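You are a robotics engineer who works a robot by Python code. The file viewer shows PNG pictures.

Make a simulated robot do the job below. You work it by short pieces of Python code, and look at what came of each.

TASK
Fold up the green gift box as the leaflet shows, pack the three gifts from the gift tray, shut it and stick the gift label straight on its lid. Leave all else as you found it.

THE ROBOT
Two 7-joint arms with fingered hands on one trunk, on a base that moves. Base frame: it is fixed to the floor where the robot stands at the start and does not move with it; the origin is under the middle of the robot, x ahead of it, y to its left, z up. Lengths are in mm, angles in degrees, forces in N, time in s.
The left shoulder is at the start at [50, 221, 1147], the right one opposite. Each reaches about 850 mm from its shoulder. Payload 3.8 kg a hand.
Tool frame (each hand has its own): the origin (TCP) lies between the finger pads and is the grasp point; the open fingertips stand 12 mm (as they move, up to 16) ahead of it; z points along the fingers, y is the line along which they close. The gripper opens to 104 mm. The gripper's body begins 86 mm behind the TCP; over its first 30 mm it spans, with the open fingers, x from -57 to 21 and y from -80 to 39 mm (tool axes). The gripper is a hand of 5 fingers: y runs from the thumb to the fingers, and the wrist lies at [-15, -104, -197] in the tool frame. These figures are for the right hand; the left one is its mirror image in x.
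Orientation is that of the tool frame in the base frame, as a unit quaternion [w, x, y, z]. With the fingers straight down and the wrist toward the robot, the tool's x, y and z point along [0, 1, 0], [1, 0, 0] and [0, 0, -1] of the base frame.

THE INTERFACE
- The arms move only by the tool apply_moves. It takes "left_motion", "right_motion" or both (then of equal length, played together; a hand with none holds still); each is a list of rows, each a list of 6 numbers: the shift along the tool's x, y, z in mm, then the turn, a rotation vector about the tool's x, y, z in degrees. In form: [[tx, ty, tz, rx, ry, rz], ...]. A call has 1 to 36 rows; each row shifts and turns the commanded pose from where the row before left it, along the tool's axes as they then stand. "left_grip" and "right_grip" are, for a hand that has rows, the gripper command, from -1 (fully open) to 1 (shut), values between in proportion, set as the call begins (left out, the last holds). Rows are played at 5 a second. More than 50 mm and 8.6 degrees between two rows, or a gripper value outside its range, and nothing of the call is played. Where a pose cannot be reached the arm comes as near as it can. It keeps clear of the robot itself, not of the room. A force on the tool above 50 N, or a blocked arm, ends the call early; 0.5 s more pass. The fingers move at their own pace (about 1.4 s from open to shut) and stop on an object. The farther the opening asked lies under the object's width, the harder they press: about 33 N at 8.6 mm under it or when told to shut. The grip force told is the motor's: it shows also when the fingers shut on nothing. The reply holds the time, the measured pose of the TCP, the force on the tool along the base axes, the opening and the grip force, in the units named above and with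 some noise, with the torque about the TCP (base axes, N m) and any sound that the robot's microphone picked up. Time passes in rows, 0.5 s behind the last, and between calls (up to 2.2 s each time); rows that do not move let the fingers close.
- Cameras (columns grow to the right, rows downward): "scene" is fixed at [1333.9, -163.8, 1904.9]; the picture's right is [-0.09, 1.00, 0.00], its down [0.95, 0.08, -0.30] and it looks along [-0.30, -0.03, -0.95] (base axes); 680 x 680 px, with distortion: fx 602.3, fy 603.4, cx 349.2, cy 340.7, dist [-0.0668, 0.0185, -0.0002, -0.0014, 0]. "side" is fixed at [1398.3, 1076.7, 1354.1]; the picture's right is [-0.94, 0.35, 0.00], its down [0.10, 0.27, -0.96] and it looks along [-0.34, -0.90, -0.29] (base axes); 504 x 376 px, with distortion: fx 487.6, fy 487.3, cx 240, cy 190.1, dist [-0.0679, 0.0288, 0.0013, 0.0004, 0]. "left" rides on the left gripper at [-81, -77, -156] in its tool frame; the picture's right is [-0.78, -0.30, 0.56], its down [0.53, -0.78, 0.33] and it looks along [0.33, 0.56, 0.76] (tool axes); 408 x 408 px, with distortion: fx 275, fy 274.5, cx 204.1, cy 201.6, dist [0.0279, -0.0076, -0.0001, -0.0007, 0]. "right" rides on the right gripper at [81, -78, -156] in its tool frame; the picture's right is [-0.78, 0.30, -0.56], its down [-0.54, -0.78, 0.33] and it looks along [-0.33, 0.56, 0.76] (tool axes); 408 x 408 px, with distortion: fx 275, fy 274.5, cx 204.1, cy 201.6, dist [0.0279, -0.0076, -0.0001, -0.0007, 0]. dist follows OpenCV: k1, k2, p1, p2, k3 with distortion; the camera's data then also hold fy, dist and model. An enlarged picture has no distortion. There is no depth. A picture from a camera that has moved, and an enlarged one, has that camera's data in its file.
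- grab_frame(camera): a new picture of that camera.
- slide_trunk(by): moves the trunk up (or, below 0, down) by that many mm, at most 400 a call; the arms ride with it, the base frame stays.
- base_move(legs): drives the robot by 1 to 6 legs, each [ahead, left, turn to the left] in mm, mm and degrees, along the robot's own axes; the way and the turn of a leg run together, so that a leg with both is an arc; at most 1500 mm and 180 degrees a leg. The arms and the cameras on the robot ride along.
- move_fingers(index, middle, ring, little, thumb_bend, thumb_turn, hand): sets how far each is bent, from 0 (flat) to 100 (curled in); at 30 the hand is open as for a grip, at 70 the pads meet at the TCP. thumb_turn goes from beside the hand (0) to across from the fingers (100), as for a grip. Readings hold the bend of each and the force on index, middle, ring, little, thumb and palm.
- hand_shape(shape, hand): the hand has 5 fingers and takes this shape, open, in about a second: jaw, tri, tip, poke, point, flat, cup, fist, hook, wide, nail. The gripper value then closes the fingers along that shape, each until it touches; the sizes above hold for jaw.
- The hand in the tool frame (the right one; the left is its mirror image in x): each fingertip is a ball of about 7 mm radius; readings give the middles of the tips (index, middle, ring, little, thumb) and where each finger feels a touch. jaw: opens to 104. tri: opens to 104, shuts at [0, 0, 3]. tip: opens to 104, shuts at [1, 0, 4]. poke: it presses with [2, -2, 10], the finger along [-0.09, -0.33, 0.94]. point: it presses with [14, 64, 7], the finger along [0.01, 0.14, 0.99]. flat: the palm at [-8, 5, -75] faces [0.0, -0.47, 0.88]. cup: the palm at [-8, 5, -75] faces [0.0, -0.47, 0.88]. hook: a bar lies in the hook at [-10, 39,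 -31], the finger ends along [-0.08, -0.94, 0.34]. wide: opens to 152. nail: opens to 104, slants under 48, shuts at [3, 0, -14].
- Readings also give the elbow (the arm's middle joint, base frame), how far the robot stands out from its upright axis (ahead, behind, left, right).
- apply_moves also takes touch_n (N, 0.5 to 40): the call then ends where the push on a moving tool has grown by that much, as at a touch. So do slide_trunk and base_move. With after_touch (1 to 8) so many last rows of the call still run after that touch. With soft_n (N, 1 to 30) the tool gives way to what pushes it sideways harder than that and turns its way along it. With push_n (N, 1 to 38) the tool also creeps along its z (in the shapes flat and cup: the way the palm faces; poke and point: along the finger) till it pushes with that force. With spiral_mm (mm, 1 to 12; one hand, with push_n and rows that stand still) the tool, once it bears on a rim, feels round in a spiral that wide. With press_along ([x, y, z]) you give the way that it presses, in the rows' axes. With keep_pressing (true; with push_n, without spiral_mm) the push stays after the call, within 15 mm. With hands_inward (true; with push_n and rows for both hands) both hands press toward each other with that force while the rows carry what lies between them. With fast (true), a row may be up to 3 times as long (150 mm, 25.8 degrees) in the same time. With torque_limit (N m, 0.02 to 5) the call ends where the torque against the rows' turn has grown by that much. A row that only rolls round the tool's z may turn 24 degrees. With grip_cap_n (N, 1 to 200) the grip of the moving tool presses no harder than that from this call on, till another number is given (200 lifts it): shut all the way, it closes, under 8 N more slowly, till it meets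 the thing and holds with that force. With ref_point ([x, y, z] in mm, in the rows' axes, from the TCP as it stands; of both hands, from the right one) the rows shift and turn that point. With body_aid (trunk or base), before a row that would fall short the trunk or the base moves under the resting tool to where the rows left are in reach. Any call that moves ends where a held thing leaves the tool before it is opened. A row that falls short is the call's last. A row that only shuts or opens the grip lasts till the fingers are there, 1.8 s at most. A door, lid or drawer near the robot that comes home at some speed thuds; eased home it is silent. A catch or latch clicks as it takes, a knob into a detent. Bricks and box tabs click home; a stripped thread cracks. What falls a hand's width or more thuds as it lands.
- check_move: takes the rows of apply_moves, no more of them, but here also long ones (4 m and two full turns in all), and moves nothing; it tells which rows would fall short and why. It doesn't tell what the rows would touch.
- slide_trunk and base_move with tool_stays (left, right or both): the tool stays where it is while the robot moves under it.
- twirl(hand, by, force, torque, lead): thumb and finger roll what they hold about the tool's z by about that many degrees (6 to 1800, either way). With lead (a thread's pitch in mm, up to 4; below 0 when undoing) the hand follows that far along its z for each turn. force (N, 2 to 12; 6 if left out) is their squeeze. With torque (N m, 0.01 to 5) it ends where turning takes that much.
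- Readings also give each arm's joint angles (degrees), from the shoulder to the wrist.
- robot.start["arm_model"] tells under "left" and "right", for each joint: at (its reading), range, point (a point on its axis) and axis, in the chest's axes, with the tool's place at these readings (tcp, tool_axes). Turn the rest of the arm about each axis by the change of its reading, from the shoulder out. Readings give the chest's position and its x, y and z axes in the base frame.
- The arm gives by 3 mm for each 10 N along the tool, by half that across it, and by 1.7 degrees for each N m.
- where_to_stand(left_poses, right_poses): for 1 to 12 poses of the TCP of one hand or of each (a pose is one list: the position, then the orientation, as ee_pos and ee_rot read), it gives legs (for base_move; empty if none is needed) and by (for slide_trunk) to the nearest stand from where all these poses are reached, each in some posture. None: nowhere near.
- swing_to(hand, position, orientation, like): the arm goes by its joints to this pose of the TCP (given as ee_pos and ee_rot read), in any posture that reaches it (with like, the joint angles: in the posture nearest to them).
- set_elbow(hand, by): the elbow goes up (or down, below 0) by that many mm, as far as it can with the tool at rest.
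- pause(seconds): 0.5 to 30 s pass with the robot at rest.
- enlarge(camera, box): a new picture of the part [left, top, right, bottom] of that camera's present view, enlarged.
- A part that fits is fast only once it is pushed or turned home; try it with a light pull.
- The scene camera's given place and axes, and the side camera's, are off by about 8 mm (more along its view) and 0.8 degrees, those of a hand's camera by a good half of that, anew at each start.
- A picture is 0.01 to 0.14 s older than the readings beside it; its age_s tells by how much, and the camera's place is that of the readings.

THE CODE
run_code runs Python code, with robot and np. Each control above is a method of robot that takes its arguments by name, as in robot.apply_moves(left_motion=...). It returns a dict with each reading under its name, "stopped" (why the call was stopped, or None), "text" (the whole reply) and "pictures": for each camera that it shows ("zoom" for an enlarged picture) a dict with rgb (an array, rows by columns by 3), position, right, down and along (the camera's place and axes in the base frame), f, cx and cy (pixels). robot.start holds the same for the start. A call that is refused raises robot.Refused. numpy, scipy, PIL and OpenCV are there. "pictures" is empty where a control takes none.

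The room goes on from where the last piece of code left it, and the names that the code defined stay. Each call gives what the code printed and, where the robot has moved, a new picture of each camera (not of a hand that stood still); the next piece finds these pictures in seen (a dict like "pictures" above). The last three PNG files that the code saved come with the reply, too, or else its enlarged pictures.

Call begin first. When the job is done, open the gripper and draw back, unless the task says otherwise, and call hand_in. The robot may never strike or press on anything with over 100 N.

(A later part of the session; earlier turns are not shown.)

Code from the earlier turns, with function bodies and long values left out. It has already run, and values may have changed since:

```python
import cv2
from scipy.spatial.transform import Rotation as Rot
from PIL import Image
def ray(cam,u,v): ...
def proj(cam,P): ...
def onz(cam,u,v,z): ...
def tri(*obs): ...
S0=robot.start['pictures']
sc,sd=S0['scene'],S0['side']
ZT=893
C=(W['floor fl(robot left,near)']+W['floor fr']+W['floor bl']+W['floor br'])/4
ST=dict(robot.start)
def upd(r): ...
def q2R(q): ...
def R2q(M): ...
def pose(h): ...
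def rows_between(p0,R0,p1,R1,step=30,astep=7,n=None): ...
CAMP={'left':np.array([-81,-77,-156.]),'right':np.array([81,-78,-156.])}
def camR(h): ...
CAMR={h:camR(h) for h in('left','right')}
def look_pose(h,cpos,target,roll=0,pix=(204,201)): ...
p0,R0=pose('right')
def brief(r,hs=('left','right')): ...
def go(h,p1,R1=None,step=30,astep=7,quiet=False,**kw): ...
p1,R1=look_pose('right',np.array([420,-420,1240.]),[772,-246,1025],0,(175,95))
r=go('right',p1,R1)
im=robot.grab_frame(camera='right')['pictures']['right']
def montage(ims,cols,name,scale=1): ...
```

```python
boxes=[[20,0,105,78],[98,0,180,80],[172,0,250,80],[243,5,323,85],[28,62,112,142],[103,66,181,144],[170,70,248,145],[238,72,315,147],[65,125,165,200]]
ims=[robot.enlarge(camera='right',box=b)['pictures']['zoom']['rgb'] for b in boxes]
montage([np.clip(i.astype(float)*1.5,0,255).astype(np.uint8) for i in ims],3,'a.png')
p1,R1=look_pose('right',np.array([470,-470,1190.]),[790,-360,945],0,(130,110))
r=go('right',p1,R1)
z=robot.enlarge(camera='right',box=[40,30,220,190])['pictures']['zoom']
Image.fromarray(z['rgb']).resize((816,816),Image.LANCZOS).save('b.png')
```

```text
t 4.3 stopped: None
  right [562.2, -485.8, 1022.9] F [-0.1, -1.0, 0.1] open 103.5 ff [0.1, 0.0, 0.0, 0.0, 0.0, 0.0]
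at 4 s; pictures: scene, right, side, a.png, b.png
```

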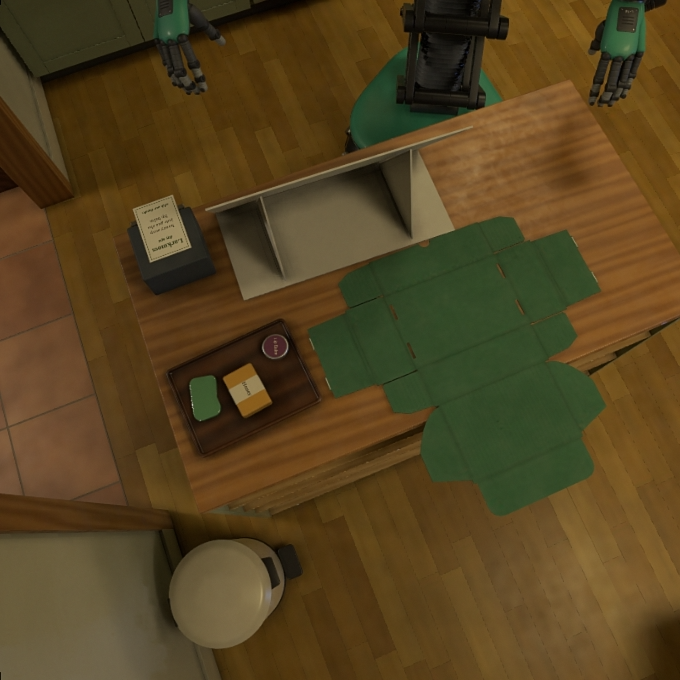

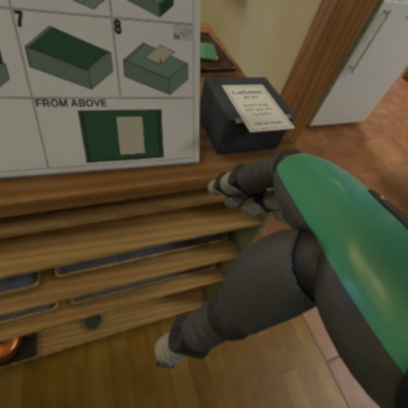

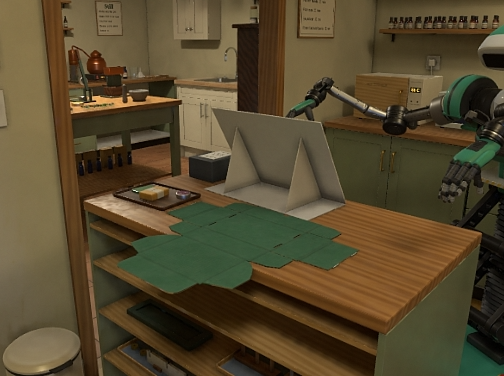

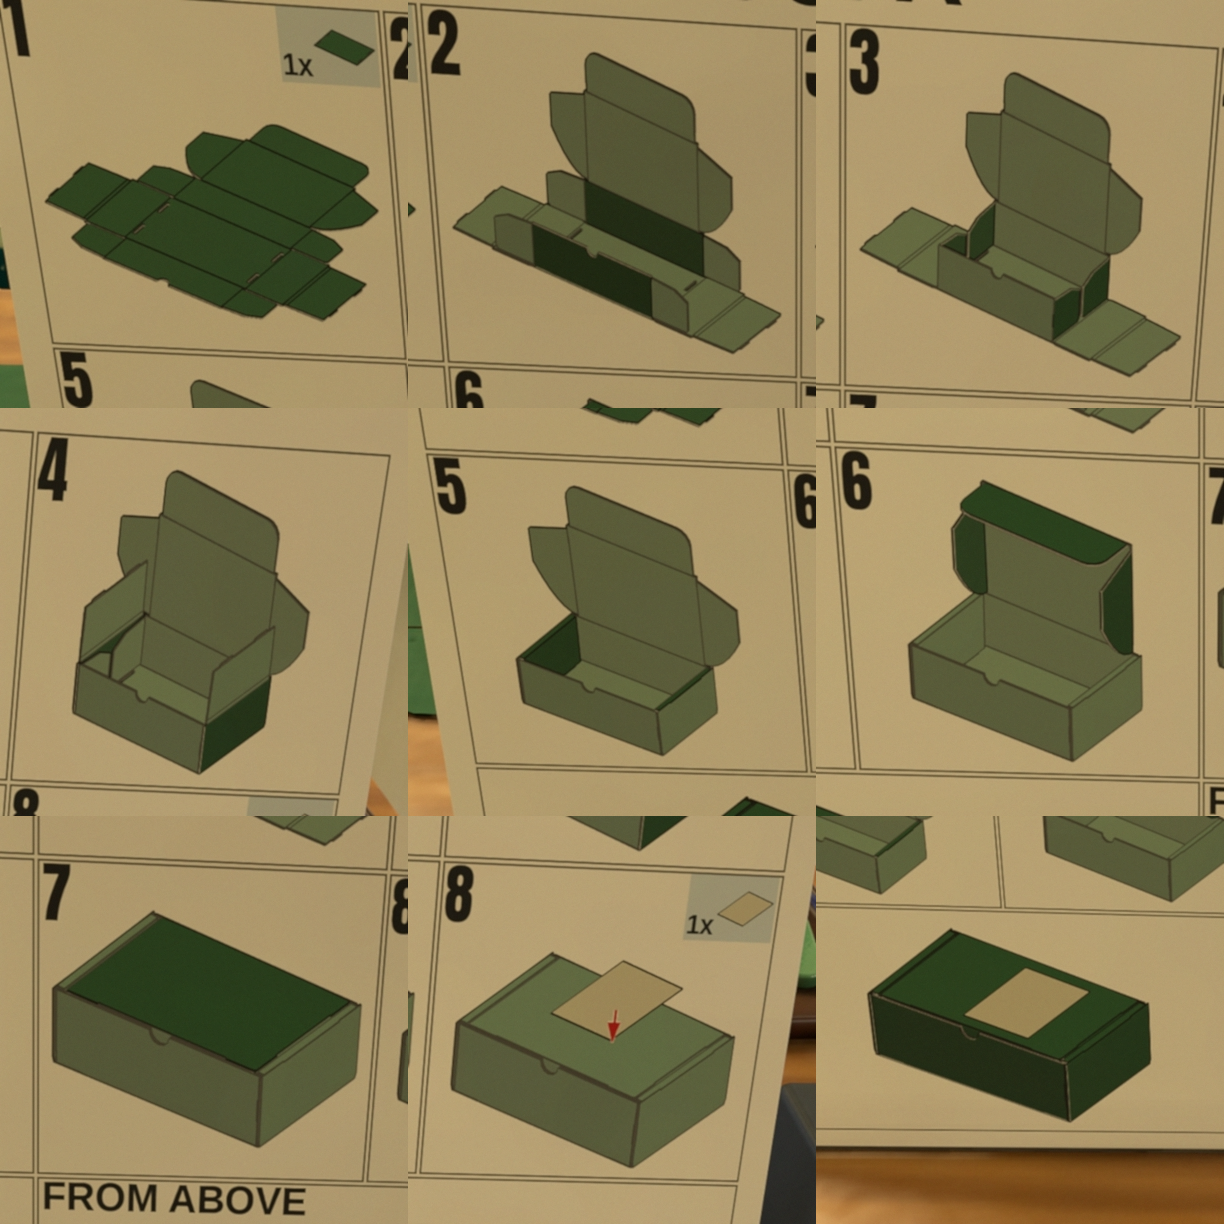

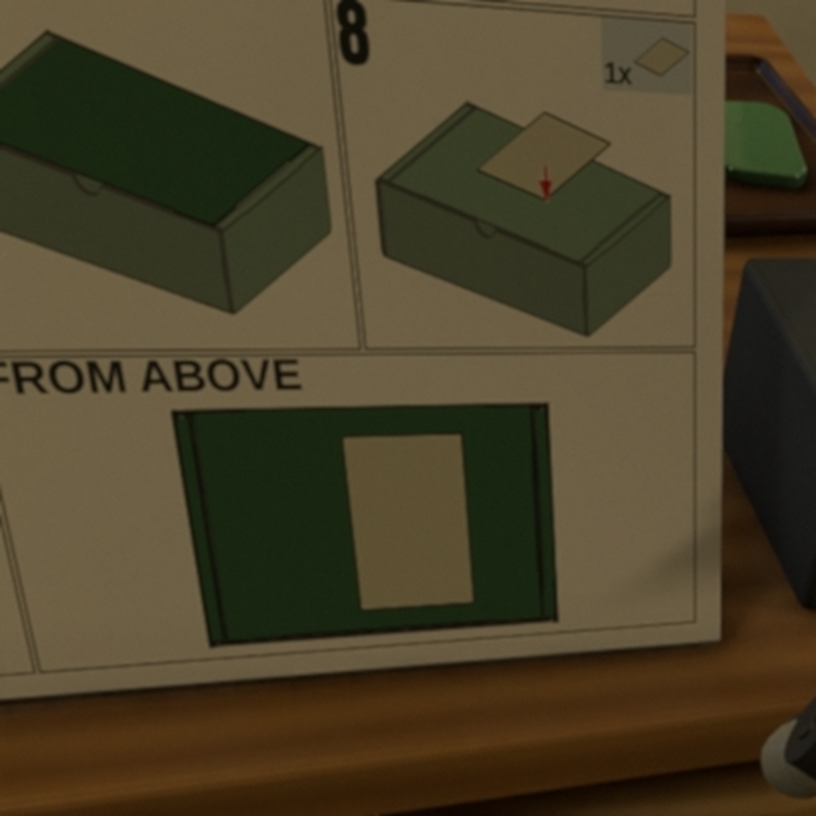

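```python
import time
H=cv2.getPerspectiveTransform(np.float32([[173,411],[549,404],[558,621],[211,647]]),np.float32([[-113,75],[113,75],[113,-75],[-113,-75]]))
print(cv2.perspectiveTransform(np.float32([[[343,437],[461,434],[474,602],[362,610],[191,411],[531,405]]]),H))
go('right',[450,-450,1100],q2R([0,0.7071,0.7071,0]))
FK={}
for b in (0,15,30,45,60,70,85,100):
    r=upd(robot.move_fingers(hand='right',index=b,middle=b,ring=b,little=b,thumb_bend=0,thumb_turn=0))
    print(b,r['right_bend'],r['right_fingertips'])
    FK[b]=r['right_fingertips']
r=upd(robot.move_fingers(hand='right',index=0,middle=0,ring=0,little=0))
r=upd(robot.move_fingers(hand='right',index=0,middle=0,ring=0,little=0))
for tt in (0,50,100):
  for b in (0,30,70,100):
    r=upd(robot.move_fingers(hand='right',thumb_bend=b,thumb_turn=tt))
    print(tt,b,r['right_bend'][4:],r['right_fingertips'][4])
print(r['text'])
```

```text
[[[ -17.9   57. ]
  [  55.    57. ]
  [  55.8  -56.8]
  [ -17.6  -57.1]
  [-103.1   74.8]
  [ 101.2   74.6]]]
t 5.8 stopped: None
  right [449.2, -451.3, 1097.9] F [0.0, 0.4, -0.2] open 103.5 ff [0.0, 0.1, 0.0, 0.0, 0.0, 0.0]
0 [17.0, 3.0, 0.0, 5.0, 7.0, 62.0] [[10.0, 75.6, -5.7], [-10.8, 101.9, -14.7], [-33.9, 96.5, -23.6], [-50.9, 73.0, -31.8], [52.0, -75.8, -16.5]]
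15 [15.0, 15.0, 15.0, 15.0, 3.0, 14.0] [[9.3, 78.3, -7.3], [-10.5, 83.5, -2.9], [-30.3, 80.3, -9.4], [-48.4, 68.6, -27.1], [103.1, -54.1, -71.3]]
30 [30.0, 30.0, 30.0, 30.0, 5.0, 0.0] [[5.3, 58.3, 3.6], [-11.3, 59.4, 3.8], [-28.3, 59.8, 0.1], [-43.7, 57.5, -18.6], [107.1, -45.2, -90.1]]
45 [43.0, 45.0, 45.0, 44.0, 4.0, 0.0] [[6.3, 41.4, 4.4], [-11.7, 40.0, 5.2], [-27.7, 40.4, 0.9], [-42.7, 41.6, -11.9], [107.1, -45.2, -90.1]]
60 [59.0, 60.0, 59.0, 51.0, 4.0, 0.0] [[6.2, 20.0, 4.5], [-10.9, 20.5, 3.7], [-28.3, 20.7, 1.1], [-45.0, 32.7, -10.3], [107.1, -45.2, -90.1]]
70 [70.0, 70.0, 70.0, 69.0, 4.0, 0.0] [[5.8, 6.8, 3.9], [-10.3, 7.0, 4.0], [-28.0, 8.6, 0.4], [-41.1, 11.4, -11.3], [107.1, -45.2, -90.1]]
85 [78.0, 81.0, 83.0, 81.0, 4.0, 0.0] [[5.0, -9.9, -10.0], [-10.1, -12.9, -18.6], [-25.1, -17.3, -25.9], [-38.3, -11.9, -28.4], [107.1, -45.2, -90.1]]
100 [89.0, 95.0, 96.0, 92.0, 4.0, 0.0] [[4.7, -18.4, -34.9], [-9.9, -14.2, -50.1], [-24.0, -16.5, -56.2], [-33.3, -18.4, -50.6], [107.1, -45.2, -90.1]]
0 0 [3.0, 0.0] [107.1, -45.2, -90.1]
0 30 [29.0, 1.0] [108.4, -28.2, -79.7]
0 70 [77.0, 17.0] [90.1, 15.4, -60.3]
0 100 [100.0, 7.0] [39.1, 41.7, -50.5]
50 0 [8.0, 40.0] [77.7, -69.5, -34.4]
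50 30 [32.0, 53.0] [71.5, -55.5, -21.1]
50 70 [8.0, 48.0] [63.8, -15.8, -10.8]
50 100 [89.0, 30.0] [45.0, 25.4, -22.2]
100 0 [4.0, 52.0] [65.8, -74.2, -26.4]
100 30 [32.0, 100.0] [-0.1, -59.8, 0.7]
100 70 [22.0, 100.0] [-1.5, -14.4, 4.7]
100 100 [32.0, 100.0] [2.1, 4.9, 0.7]
time: 32.1
left_ee_pos: [497.1, 229.2, 997.4]
left_ee_rot: [0.0, 0.707, 0.707, 0.0]
left_ft_force: [0.2, -0.1, -0.5]
left_mean force: [-0.03, -0.11, -0.06]
left_wrist_torque: [0.0, 0.01, 0.01]
left_opening: 103.7
left_finger_force: 0.0
left_shape: jaw
left_bend: [30.0, 30.0, 30.0, 30.0, 30.0, 97.0]
left_finger forces: [0.0, 0.0, 0.1, 0.0, 0.0, 0.1]
left_fingertips: [[-5.9, 57.8, 3.6], [11.6, 59.2, 4.2], [27.0, 59.5, 0.3], [42.5, 57.4, -19.0], [0.1, -58.9, 1.1]]
left_joint angles: [39.9, 30.0, -9.3, 123.7, 30.5, -109.8, 24.7]
left_elbow: [211.1, 362.3, 945.5]
right_ee_pos: [449.6, -451.8, 1097.5]
right_ee_rot: [-0.002, 0.707, 0.707, 0.002]
right_ft_force: [-0.1, 1.0, -0.6]
right_mean force: [-0.18, -0.07, 0.17]
right_wrist_torque: [0.03, 0.02, 0.0]
right_opening: 79.4
right_finger_force: 0.1
right_shape: fingers
right_bend: [1.0, 0.0, 0.0, 0.0, 32.0, 100.0]
right_finger forces: [0.0, 0.1, 0.0, 0.1, 0.0, 0.0]
right_fingertips: [[12.8, 96.0, -24.3], [-11.0, 106.8, -19.7], [-33.2, 98.3, -23.6], [-53.2, 76.3, -36.4], [2.1, 4.9, 0.7]]
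right_joint angles: [19.0, 75.0, 25.2, 108.7, 77.0, -92.8, 12.1]
right_elbow: [88.9, -507.8, 1090.1]
trunk travel left (down, up): [-225.0, 231.0]
robot x, y, heading: [2.5, 0.5, 0.1]
stands out: [573.0, 316.0, 436.0, 572.0]
chest position: [10.7, 0.3, 1153.5]
chest axes: [[0.9902, 0.0, -0.1394], [0.0, 1.0, 0.0001], [0.1394, -0.0001, 0.9902]]
at 32 s; pictures: scene, right, side
```

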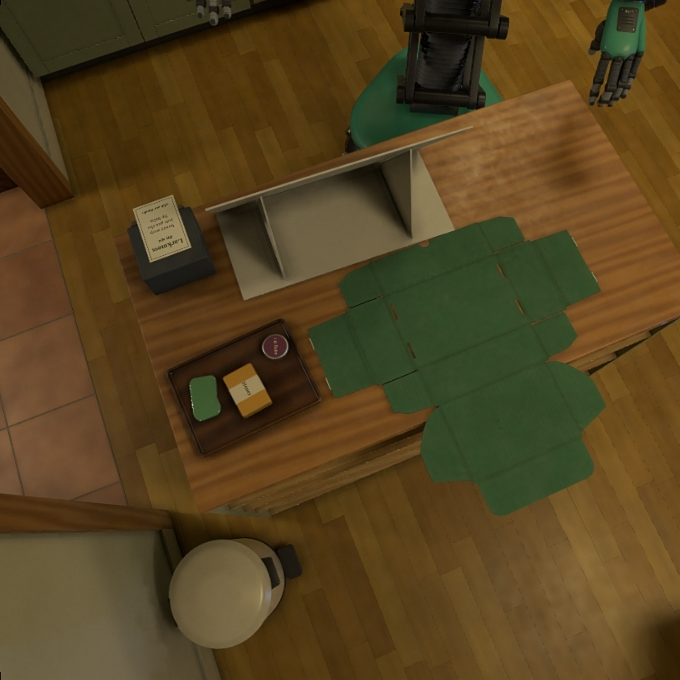

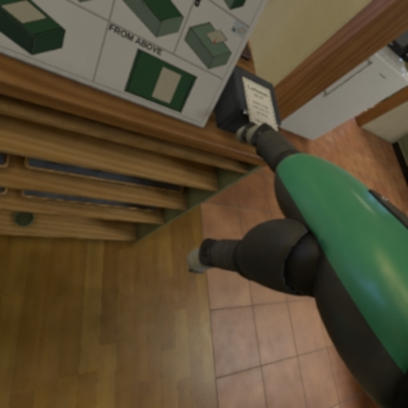

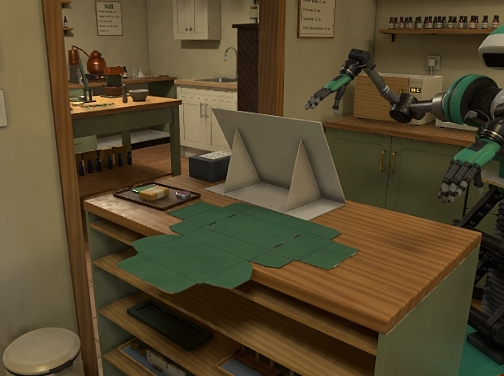

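```python
upd(robot.hand_shape(shape='jaw',hand='right'))
def Rz(a): return Rot.from_euler('z',a,degrees=True).as_matrix()
def Ry(a): return Rot.from_euler('y',a,degrees=True).as_matrix()
def Rx(a): return Rot.from_euler('x',a,degrees=True).as_matrix()
RD=np.array([[0,1,0],[1,0,0],[0,0,-1.]])
go('left',[560,200,1200],Rz(-44)@RD)
def profile(h='left',txt=''):
    p,Rm=pose(h);c=proj(sd,p+Rm@[0,-20,-70])[0]
    z=robot.enlarge(camera='side',box=[int(c[0]-55),int(c[1]-55),int(c[0]+55),int(c[1]+55)])['pictures']['zoom']
    im=np.clip(z['rgb']*1.6,0,255).astype(np.uint8).copy()
    tips=np.array(ST[h+'_fingertips'])
    off=np.zeros(2)
    for y in range(-120,121,20):
        for zz in range(-200,41,20):
            u=proj(z,p+Rm@[0,y,zz])[0]
            cv2.circle(im,(int(u[0]),int(u[1])),2 if (y==0 or zz==0) else 1,(255,255,0),-1)
    for t in tips:
        u=proj(z,p+Rm@t)[0];cv2.circle(im,(int(u[0]),int(u[1])),3,(255,0,0),-1)
    cv2.putText(im,txt,(5,20),0,0.7,(255,255,255),2)
    print(txt,ST[h+'_bend'],ST[h+'_fingertips'])
    return im
ims=[profile(txt='jaw')]
Z6=[[0]*6]
upd(robot.apply_moves(left_motion=Z6,left_grip=1));ims.append(profile(txt='jaw shut'))
for s in ('flat','point','poke','hook','nail'):
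    upd(robot.hand_shape(shape=s,hand='left'));upd(robot.pause(seconds=1));ims.append(profile(txt=s))
upd(robot.apply_moves(left_motion=Z6,left_grip=0.4));ims.append(profile(txt='nail .4'))
upd(robot.hand_shape(shape='jaw',hand='left'))
upd(robot.move_fingers(hand='left',index=0,middle=100,ring=100,little=100,thumb_bend=60,thumb_turn=0));upd(robot.pause(seconds=1.5));ims.append(profile(txt='one flat'))
montage(ims,3,'a.png')
```

```text
t 35.3 stopped: None
  left [558.1, 200.3, 1199.1] F [-0.9, 0.5, 0.4] open 103.7 ff [0.0, 0.0, 0.0, 0.1, 0.0, 0.0]
Traceback (most recent call last):
  File "code9", line 23, in <module>
    ims=[profile(txt='jaw')]
         ~~~~~~~^^^^^^^^^^^
  File "code9", line 10, in profile
    z=robot.enlarge(camera='side',box=[int(c[0]-55),int(c[1]-55),int(c[0]+55),int(c[1]+55)])['pictures']['zoom']
      ~~~~~~~~~~~~~^^^^^^^^^^^^^^^^^^^^^^^^^^^^^^^^^^^^^^^^^^^^^^^^^^^^^^^^^^^^^^^^^^^^^^^^^
Refused: 515 is not a number from 0 to 504
at 35 s; pictures: scene, right, left, side
```

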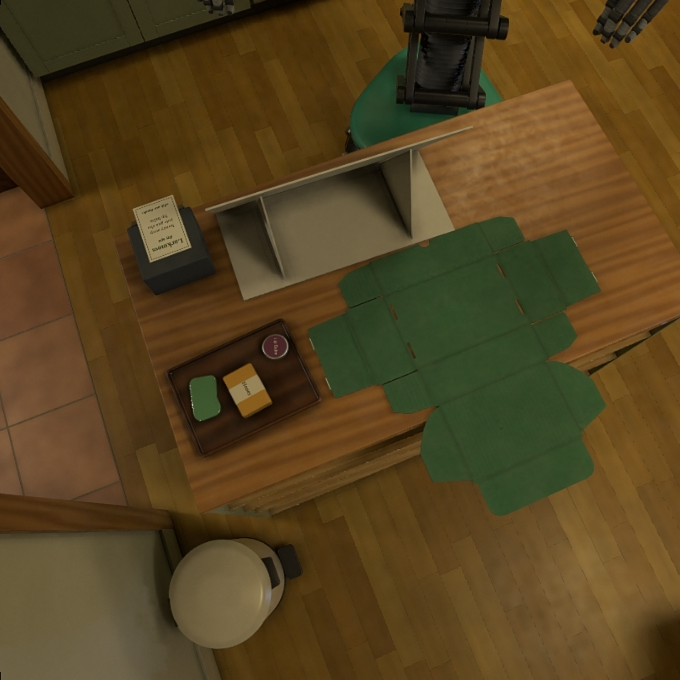

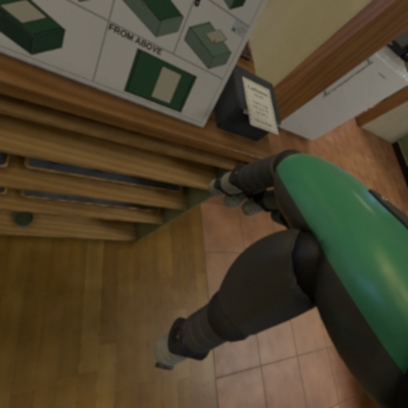

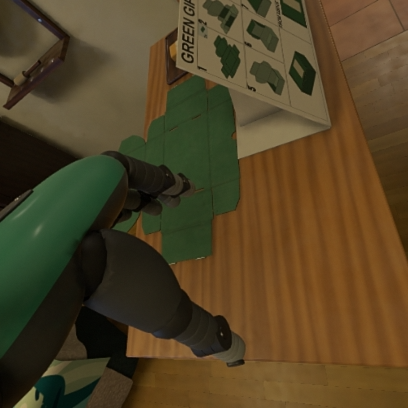

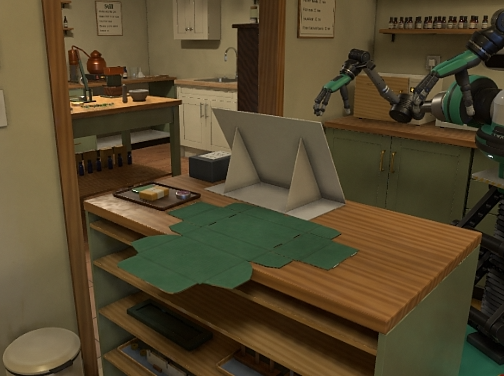

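```python
go('left',[650,190,1160],Rz(-40)@RD)
def clampbox(cam,c,hw,hh=None):
    hh=hh or hw
    Wd,Ht={'side':(504,376),'scene':(680,680)}.get(cam,(408,408))
    x=int(np.clip(c[0],hw,Wd-hw));y=int(np.clip(c[1],hh,Ht-hh))
    return [x-hw,y-hh,x+hw,y+hh]
def profile(h='left',txt=''):
    p,Rm=pose(h);c=proj(sd,p+Rm@[0,-10,-80])[0]
    z=robot.enlarge(camera='side',box=clampbox('side',c,58))['pictures']['zoom']
    im=np.clip(z['rgb']*1.7,0,255).astype(np.uint8).copy()
    tips=np.array(ST[h+'_fingertips'])
    for y in range(-120,121,20):
        for zz in range(-200,41,20):
            u=proj(z,p+Rm@[0,y,zz])[0]
            cv2.circle(im,(int(u[0]),int(u[1])),2 if (y==0 or zz==0) else 1,(255,255,0),-1)
    for t in tips:
        u=proj(z,p+Rm@t)[0];cv2.circle(im,(int(u[0]),int(u[1])),3,(255,0,0),-1)
    cv2.putText(im,txt,(5,20),0,0.7,(255,255,255),2)
    print(txt,ST[h+'_bend'],ST[h+'_fingertips'])
    return im
ims=[profile(txt='jaw')]
Z6=[[0]*6]
upd(robot.apply_moves(left_motion=Z6,left_grip=1));ims.append(profile(txt='jaw shut'))
for s in ('flat','point','poke','hook','nail'):
    upd(robot.hand_shape(shape=s,hand='left'));upd(robot.pause(seconds=1));ims.append(profile(txt=s))
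upd(robot.apply_moves(left_motion=Z6,left_grip=0.4));ims.append(profile(txt='nail .4'))
upd(robot.hand_shape(shape='jaw',hand='left'))
upd(robot.move_fingers(hand='left',index=0,middle=100,ring=100,little=100,thumb_bend=60,thumb_turn=0));upd(robot.pause(seconds=1.5));ims.append(profile(txt='one flat'))
montage(ims,3,'a.png')
```

```text
t 36.8 stopped: None
  left [651.3, 189.4, 1161.0] F [0.1, 0.6, 0.5] open 103.7 ff [0.0, 0.0, 0.0, 0.1, 0.1, 0.0]
jaw [30.0, 30.0, 30.0, 30.0, 30.0, 97.0] [[-5.9, 57.8, 3.6], [11.6, 59.2, 4.2], [27.0, 59.5, 0.3], [42.5, 57.4, -19.0], [0.1, -58.9, 1.1]]
jaw shut [69.0, 71.0, 71.0, 71.0, 70.0, 100.0] [[-5.1, 5.3, 5.2], [10.8, 3.2, 4.2], [27.0, 3.3, 0.2], [42.9, 5.7, -12.0], [0.1, -6.2, 3.7]]
flat [0.0, 0.0, 0.0, 0.0, 70.0, 0.0] [[-11.9, 95.6, -25.1], [9.8, 105.9, -19.4], [33.0, 97.6, -23.6], [55.3, 75.8, -36.4], [-42.3, 56.3, -46.9]]
point [28.0, 100.0, 100.0, 100.0, 98.0, 87.0] [[-13.1, 62.6, 0.2], [10.2, -6.6, -57.6], [25.0, -8.7, -63.0], [38.0, -9.1, -67.4], [-17.9, 30.7, -26.4]]
poke [71.0, 93.0, 95.0, 96.0, 100.0, 100.0] [[-2.7, 0.2, 2.4], [8.6, -3.8, -46.8], [25.3, -7.2, -55.4], [36.9, -9.3, -61.9], [-5.2, -2.6, -40.7]]
hook [59.0, 53.0, 58.0, 67.0, 76.0, 14.0] [[-8.6, 32.8, -15.9], [10.1, 37.1, -10.3], [27.7, 30.7, -15.9], [46.9, 22.1, -29.7], [-49.3, 47.8, -40.3]]
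nail [33.0, 93.0, 95.0, 96.0, 30.0, 97.0] [[0.8, 53.8, 3.6], [9.3, -4.1, -46.9], [24.8, -7.2, -55.2], [35.6, -8.9, -62.3], [0.4, -58.9, 2.4]]
nail .4 [70.0, 93.0, 95.0, 96.0, 50.0, 100.0] [[-1.9, 22.9, -13.9], [9.3, -4.1, -46.9], [24.8, -7.2, -55.2], [36.1, -7.5, -62.0], [-1.6, -23.7, -14.3]]
one flat [0.0, 98.0, 95.0, 87.0, 38.0, 20.0] [[-11.7, 96.5, -23.5], [8.7, -10.3, -54.3], [24.4, -17.6, -53.9], [32.1, -19.2, -39.1], [-89.7, -4.9, -45.2]]
at 57 s; pictures: scene, left, side, a.png
```

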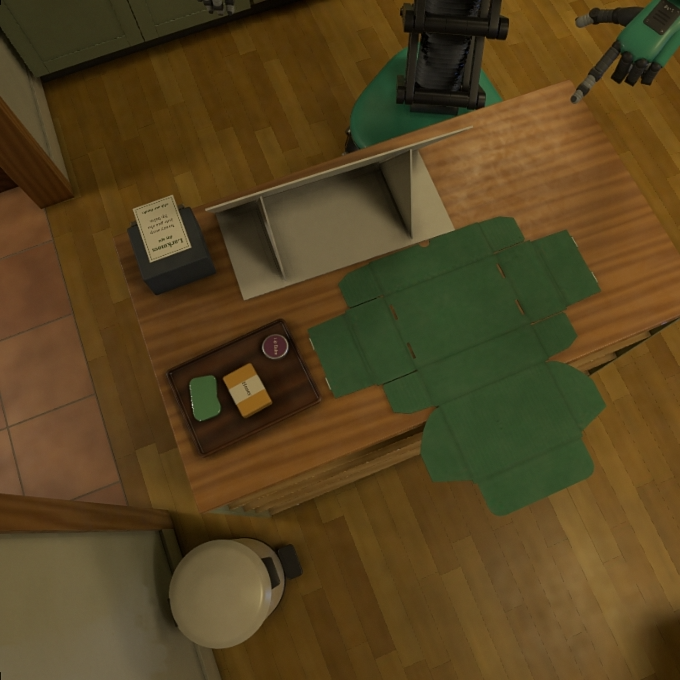

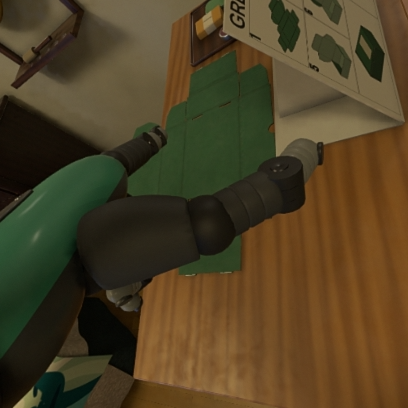

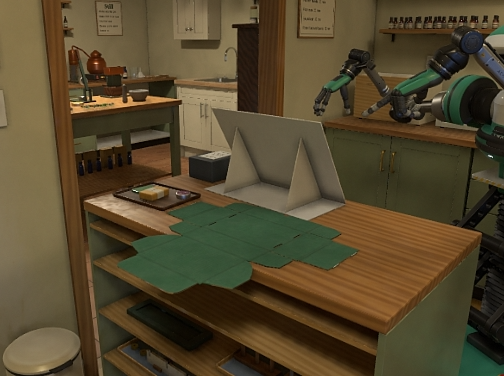

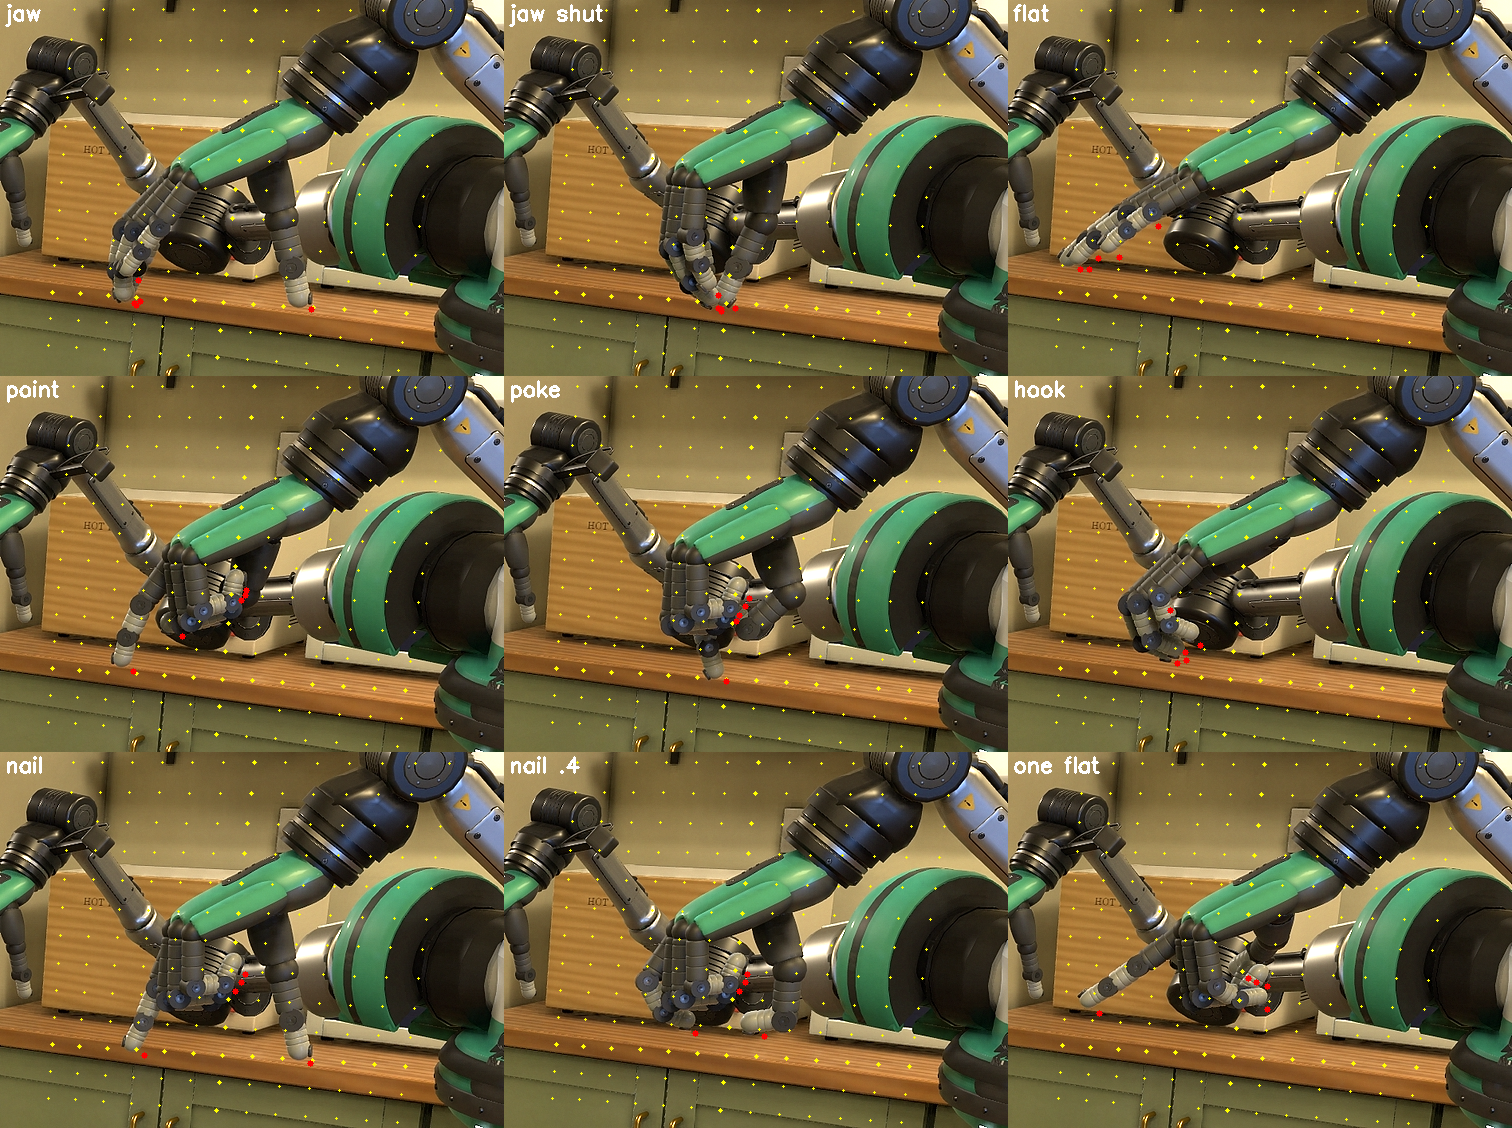

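```python
upd(robot.hand_shape(shape='poke',hand='left'))
LK=[]
for cp,tg in (([450,250,1400],[900,1000,0]),([400,330,1400],[0,1200,0]),([520,250,1450],[1700,600,200])):
    best=None
    p0,R0=pose('left')
    for roll in (0,30,-30,60,-60,90):
        p1,R1=look_pose('left',np.array(cp,float),tg,roll,(240,150))
        t=robot.check_move(left_motion=rows_between(p0,R0,p1,R1))['text']
        if t.startswith('every'): best=(p1,R1);break
    print(roll,best is not None)
    if best:
        go('left',*best)
        LK.append(robot.grab_frame(camera='left')['pictures']['left'])
montage([l['rgb'] for l in LK],2,'a.png',1.8)
```

```text
0 True
t 63.6 stopped: None
  left [446.5, 292.2, 1217.6] F [0.8, -0.4, -0.1] open 0.0 ff [0.1, 0.1, 0.0, 0.1, 0.0, 0.1]
90 False
0 True
t 66.0 stopped: None
  left [589.1, 292.7, 1270.8] F [-0.2, 0.3, 0.6] open 0.0 ff [0.0, 0.1, 0.0, 0.1, 0.0, 0.0]
at 66 s; pictures: scene, left, side, a.png
```

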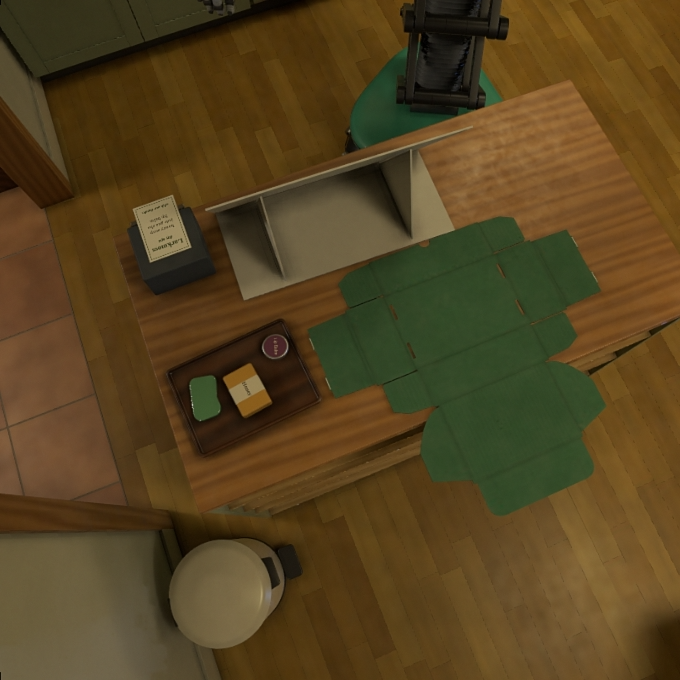

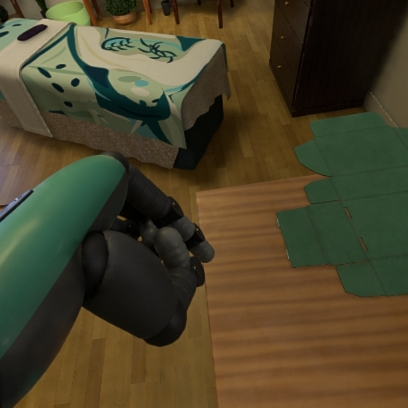

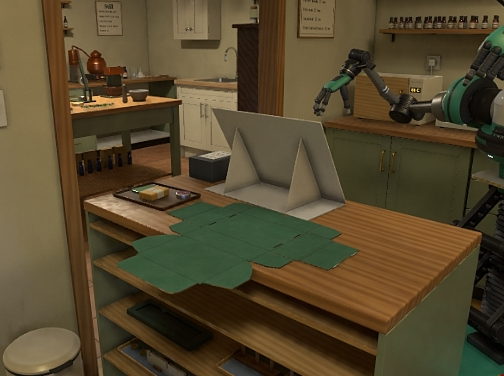

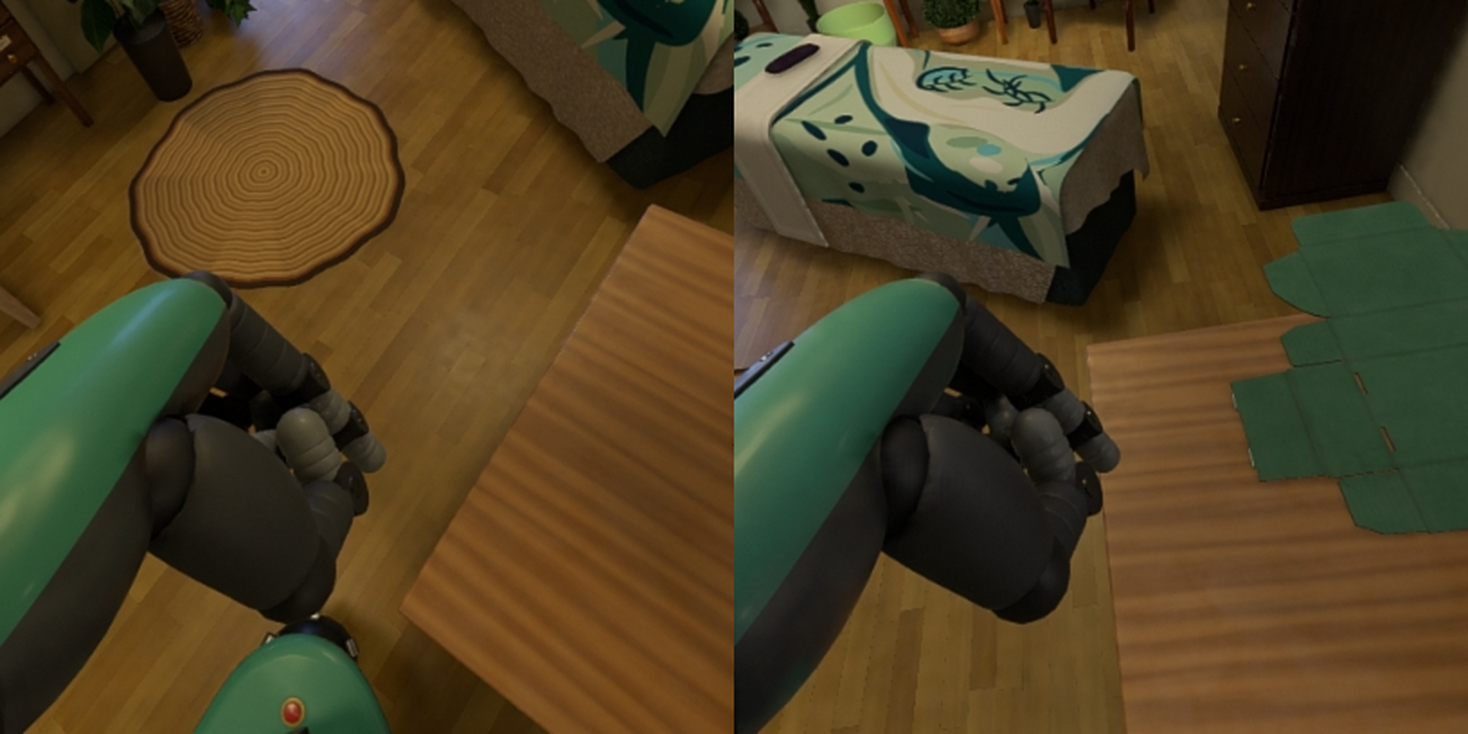

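```python
R=Rz(26.3)
def TT(p): return R.T@(np.array(p,float)-np.array([C[0],C[1],0]))
for k,v in {'rug near':(250,288),'rug right':(404,180),'rug left':(130,195),'rug far':(290,68),'bed corner':(640,190),'bed side':(440,0),'leg':(35,325),'leg2':(90,125),'pot':(175,100),'base':(330,615)}.items():
    print(k,TT(onz(LK[0],v[0]/1.8,v[1]/1.8,0)))
for k,v in {'bed corner':(1085,305),'bed c2':(1137,210),'bed side':(740,235),'chest':(1260,210),'chest2':(1395,190),'wall':(1440,220)}.items():
    print(k,TT(onz(LK[1],v[0]/1.8-408,v[1]/1.8,0)))
print('tab corners',TT(onz(LK[0],652/1.8,204/1.8,ZT)),TT(onz(LK[0],401/1.8,608/1.8,ZT)),TT(onz(LK[1],1089/1.8-408,346/1.8,ZT)))
for p in ([408.2,223.1,893],[857.5,-643.3,893],[1332,-406,893],[919.4,403.4,893]): print(TT(p))
print(TT([2.5,0.5,0]))
print(tri((LK[0],652/1.8,204/1.8),(LK[1],1089/1.8-408,346/1.8),(sd,387,321)))
print(robot.where_to_stand(left_poses=[[943,50,900,0,.707,.707,0]],right_poses=[[943,-50,900,0,.707,.707,0]]))
```

```text
rug near [  24.9 1401.6    0. ]
rug right [ 662.8 1213.7    0. ]
rug left [  77.5 2063.3    0. ]
rug far [ 896.2 1939.9    0. ]
bed corner [1015.6  520.9    0. ]
bed side [1505.9 1615.8    0. ]
leg [-495.2 1945.8    0. ]
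leg2 [ 239.2 2477.     0. ]
pot [ 522.2 2253.2    0. ]
base [-588.7  578.7    0. ]
bed corner [1018.9  513.5    0. ]
bed c2 [1532.4  244.1    0. ]
bed side [1746.6 2120.5    0. ]
chest [1417.1 -268.9    0. ]
chest2 [1418.3 -832.1    0. ]
wall [1205.8 -917.8    0. ]
tab corners [147.1 454.1 893. ] [-380.7  445.5  893. ] [150.5 450.4 893. ]
[-378.5  440.5  893. ]
[-359.6 -535.3  893. ]
[ 170.9 -532.8  893. ]
[159.6 375.7 893. ]
[-840.9  420.7    0. ]
(array([886.4, 469.4, 882.5]), [5.0, 1.8, 6.8])
{'stopped': None, 'text': 'legs: [[300.0, -225.0, 0.0], [0.0, 0.0, 15.0]]\nby: -200.0', 'legs': [[300.0, -225.0, 0.0], [0.0, 0.0, 15.0]], 'by': -200.0, 'pictures': {}}
at 66 s; pictures: scene, side
```

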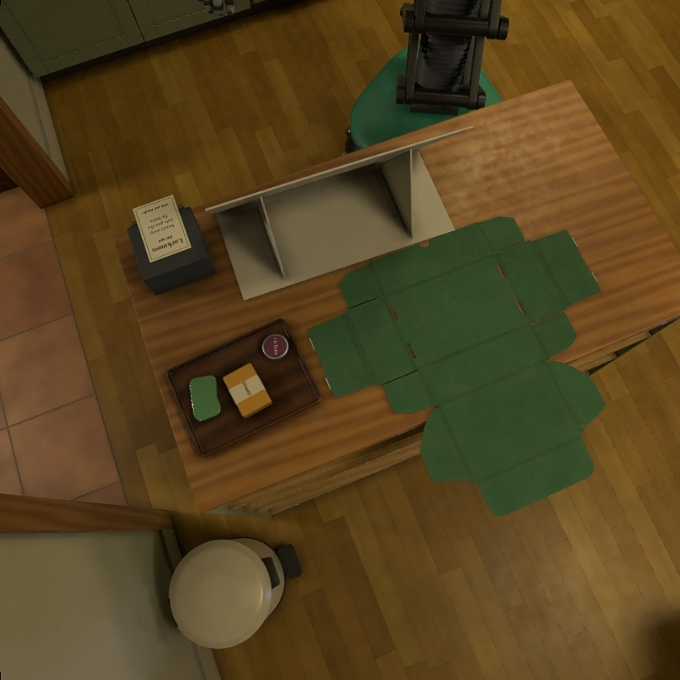

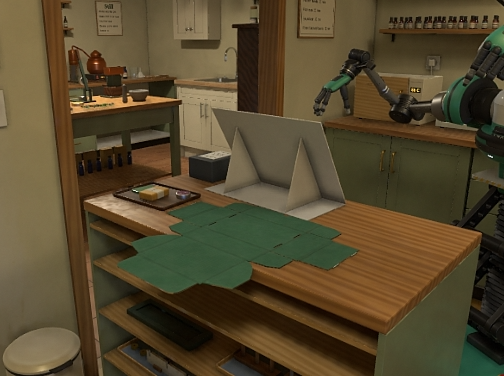

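```python
upd(robot.hand_shape(shape='poke',hand='right'))
go('left',[430,220,1130],RD)
go('right',[430,-250,1130],RD)
r=upd(robot.slide_trunk(by=120));print(r['text'])
def drive_to(x,y,hd,**kw):
    X,Y,Hd=ST['robot x, y, heading']
    d=Rz(-Hd)@np.array([x-X,y-Y,0]);dh=(hd-Hd+180)%360-180
    legs=[]
    if np.hypot(d[0],d[1])>1: legs.append([float(d[0]),float(d[1]),0.])
    if abs(dh)>0.2: legs.append([0.,0.,float(dh)])
    r=upd(robot.base_move(legs=legs,**kw));print(legs,r['stopped'],r['robot x, y, heading'],r['stands out']);return r
def T2B(x,y,z=0): return R@np.array([x,y,z],float)+np.array([C[0],C[1],0])
p=T2B(-850,960);drive_to(p[0],p[1],26.3-90)
p=T2B(-105,960);drive_to(p[0],p[1],26.3-90)
```

```text
t 69.7 stopped: None
  left [426.4, 218.9, 1130.2] F [-0.1, -0.1, 0.7] open 0.0 ff [0.1, 0.0, 0.1, 0.0, 0.0, 0.0]
t 72.3 stopped: None
  right [429.2, -249.4, 1131.9] F [-0.2, -0.2, 0.2] open 0.0 ff [0.0, 0.0, 0.1, 0.0, 0.1, 0.1]
time: 74.3
left_ee_pos: [429.5, 221.4, 1247.5]
left_ee_rot: [-0.003, 0.707, 0.707, -0.004]
left_ft_force: [-0.5, 0.7, -1.3]
left_wrist_torque: [-0.05, 0.0, 0.03]
left_opening: 0.0
left_finger_force: 0.2
left_shape: poke
left_bend: [71.0, 93.0, 95.0, 96.0, 100.0, 100.0]
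left_finger forces: [0.0, 0.0, 0.0, 0.0, 0.1, 0.0]
left_fingertips: [[-2.9, 0.6, 3.1], [9.0, -4.5, -46.7], [25.6, -7.5, -55.0], [37.5, -9.0, -61.2], [-6.3, -3.3, -40.5]]
left_joint angles: [87.8, 64.1, -53.1, 122.4, 75.5, -98.1, 51.8]
left_elbow: [169.4, 472.9, 1279.5]
right_ee_pos: [431.0, -248.7, 1247.0]
right_ee_rot: [0.0, 0.705, 0.71, -0.001]
right_ft_force: [-0.6, -0.6, 0.0]
right_wrist_torque: [0.01, -0.04, -0.01]
right_opening: 0.0
right_finger_force: 0.0
right_shape: poke
right_bend: [71.0, 93.0, 95.0, 96.0, 100.0, 100.0]
right_finger forces: [0.0, 0.1, 0.1, 0.1, 0.0, 0.0]
right_fingertips: [[2.2, 1.0, 2.2], [-9.0, -3.9, -46.6], [-25.4, -7.0, -55.1], [-37.2, -9.2, -61.5], [6.4, -3.0, -40.7]]
right_joint angles: [-3.1, 122.7, 26.2, 122.0, 101.2, -60.6, 47.7]
right_elbow: [59.3, -461.1, 1440.8]
trunk travel left (down, up): [-345.0, 111.0]
robot x, y, heading: [2.5, 0.5, 0.1]
stands out: [473.0, 316.0, 549.0, 540.0]
chest position: [-19.7, 0.2, 1274.3]
chest axes: [[0.9994, 0.0001, -0.0339], [-0.0001, 1.0, 0.0], [0.0339, 0.0, 0.9994]]
[[-246.2777229071562, 479.8464082801983, 0.0], [0.0, 0.0, -63.80000000000001]] None [-250.9, 482.0, -62.6] [472.0, 374.0, 549.0, 540.0]
[[19.044872679028693, 749.4836405350567, 0.0], [0.0, 0.0, -1.0999999999999943]] None [429.4, 808.2, -63.9] [473.0, 373.0, 550.0, 539.0]
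at 87 s; pictures: scene, right, left, side
```

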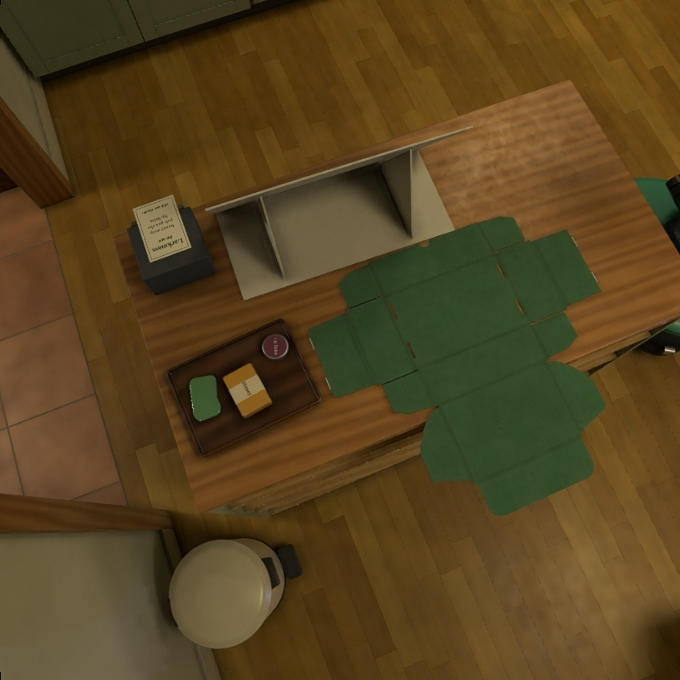

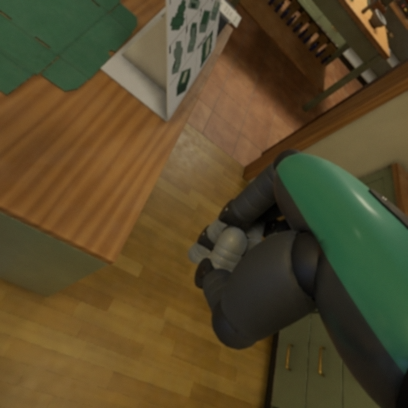

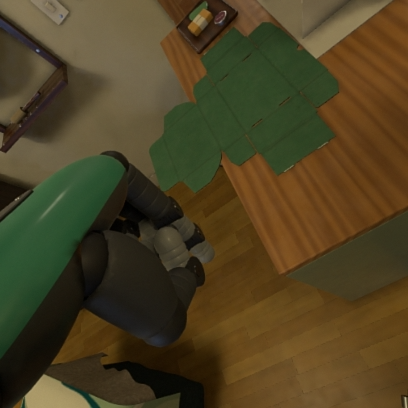

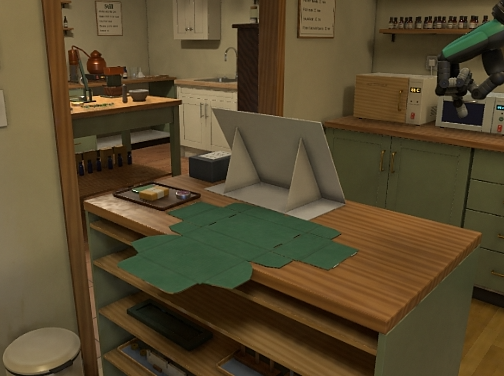

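```python
p=T2B(-105,880);drive_to(p[0],p[1],26.3-90)
AM=robot.start['arm_model']
def fk_chest(h,q,full=False):
    m=AM[h];T=np.eye(4);pts=[];axs=[]
    for i in range(7):
        a=np.array(m['axis'][i],float);a/=np.linalg.norm(a);p=np.array(m['point'][i],float)
        pts.append(T[:3,:3]@p+T[:3,3]);axs.append(T[:3,:3]@a)
        Rm=Rot.from_rotvec(a*np.radians(q[i]-m['at'][i])).as_matrix()
        Ti=np.eye(4);Ti[:3,:3]=Rm;Ti[:3,3]=p-Rm@p;T=T@Ti
    P=T[:3,:3]@np.array(m['tcp'])+T[:3,3];Rt=T[:3,:3]@np.array(m['tool_axes']).T
    return (P,Rt,np.array(pts),np.array(axs)) if full else (P,Rt)
def chest(): return np.array(ST['chest position'],float),np.array(ST['chest axes'],float).T
cp,cR=chest()
for h in('left','right'):
    P,Rt,pts,axs=fk_chest(h,ST[h+'_joint angles'],True)
    print(h,cp+cR@P,ST[h+'_ee_pos'],cp+cR@pts[3],ST[h+'_elbow'],'wrist in tool',Rt.T@(pts[5]-P),Rt.T@(pts[6]-P),np.round(Rt.T@axs[6],3),np.linalg.norm(pts[3]-pts[1]),np.linalg.norm(pts[5]-pts[3]))
# work frame: X ahead, Y left, z up from table top, origin at the middle of the table's end edge
WO=T2B(-105,445,ZT);WR=Rz(26.3-90)
def W2B(p): return WO+WR@np.array(p,float)
def B2W(p): return WR.T@(np.array(p,float)-WO)
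def wpose(h):
    p,Rm=pose(h);return B2W(p),WR.T@Rm
def tipB(h,i=0):
    p,Rm=pose(h);return p+Rm@np.array(ST[h+'_fingertips'][i])
def wgo(h,p,Rw=None,**kw): return go(h,W2B(p),None if Rw is None else WR@Rw,**kw)
print(wpose('left')[0],wpose('right')[0],B2W(cp))
CAL=[]
def calshot(h):
    upd(robot.pause(seconds=0.5));t=tipB(h);e={'P':t,'h':h}
    for n,c in(('scene',sc),('side',sd)):
        u=proj(c,t)[0]
        e[n]=robot.enlarge(camera=n,box=clampbox(n,u,56 if n=='scene' else 42))['pictures']['zoom']
    e['hand']=robot.grab_frame(camera=h)['pictures'][h];e['pose']=pose(h)
    CAL.append(e)
RP=Ry(-35)@RD
upd(robot.hand_shape(shape='point',hand='left'));upd(robot.hand_shape(shape='point',hand='right'))
for p in ([60,200,60],[280,200,40],[330,120,200]):
    wgo('left',p,RP);calshot('left')
wgo('left',[50,300,250],RD)
for p in ([60,-200,60],[230,-170,40],[120,-100,200],[250,0,40]):
    wgo('right',p,RP);calshot('right')
```

```text
[[75.68167591894638, -4.434257071215323, 0.0]] None [460.3, 737.3, -64.0] [475.0, 386.0, 549.0, 540.0]
left [ 846.   446.4 1249.1] [846.0, 448.3, 1248.9] [ 958.1  790.7 1280.6] [956.8, 793.7, 1281.2] wrist in tool [  15.  -104.4 -197.2] [  15.   -71.3 -153.3] [-0.  -0.6 -0.8] 293.53657446976035 329.3002621285433
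right [ 425.4  237.2 1249. ] [425.1, 238.0, 1248.7] [  73.   476.1 1438.6] [72.4, 480.8, 1439.3] wrist in tool [ -15.  -104.4 -197.4] [ -14.9  -71.3 -153.4] [0.  0.6 0.8] 293.48387665356023 329.3183263502004
[ -3.4 218.7 355.9] [  -1.4 -251.8  355.7] [-450.8   -2.2  381. ]
t 94.1 stopped: None
  left [858.2, 383.4, 954.1] F [-0.3, -0.1, -0.5] open 0.0 ff [0.0, 0.0, 0.0, 0.0, 0.0, 0.0]
t 96.8 stopped: None
  left [952.1, 183.9, 931.7] F [0.2, 0.1, -0.2] open 0.0 ff [0.1, 0.1, 0.0, 0.0, 0.1, 0.0]
t 99.3 stopped: None
  left [907.0, 107.9, 1094.1] F [0.1, -0.6, -1.0] open 0.0 ff [0.0, 0.0, 0.0, 0.0, 0.0, 0.1]
t 102.7 stopped: None
  left [943.9, 433.6, 1142.3] F [-0.1, -0.3, -0.4] open 0.0 ff [0.1, 0.0, 0.0, 0.0, 0.1, 0.0]
t 105.7 stopped: None
  right [499.0, 204.8, 954.9] F [0.2, -0.9, -0.7] open 0.0 ff [0.0, 0.0, 0.0, 0.1, 0.1, 0.0]
t 106.9 stopped: None
  right [506.3, 196.7, 952.8] F [0.2, -0.3, 0.7] open 0.0 ff [0.0, 0.0, 0.1, 0.1, 0.0, 0.0]
t 109.5 stopped: None
  right [613.8, 197.7, 1091.9] F [0.1, 0.0, -0.1] open 0.0 ff [0.0, 0.1, 0.0, 0.1, 0.0, 0.1]
t 110.9 stopped: None
  right [629.7, 189.3, 1072.9] F [-0.2, -0.6, -0.4] open 0.0 ff [0.0, 0.0, 0.1, 0.0, 0.0, 0.0]
at 111 s; pictures: scene, right, left, side, 139_zoom.png, 143_zoom.png, 144_zoom.png
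```

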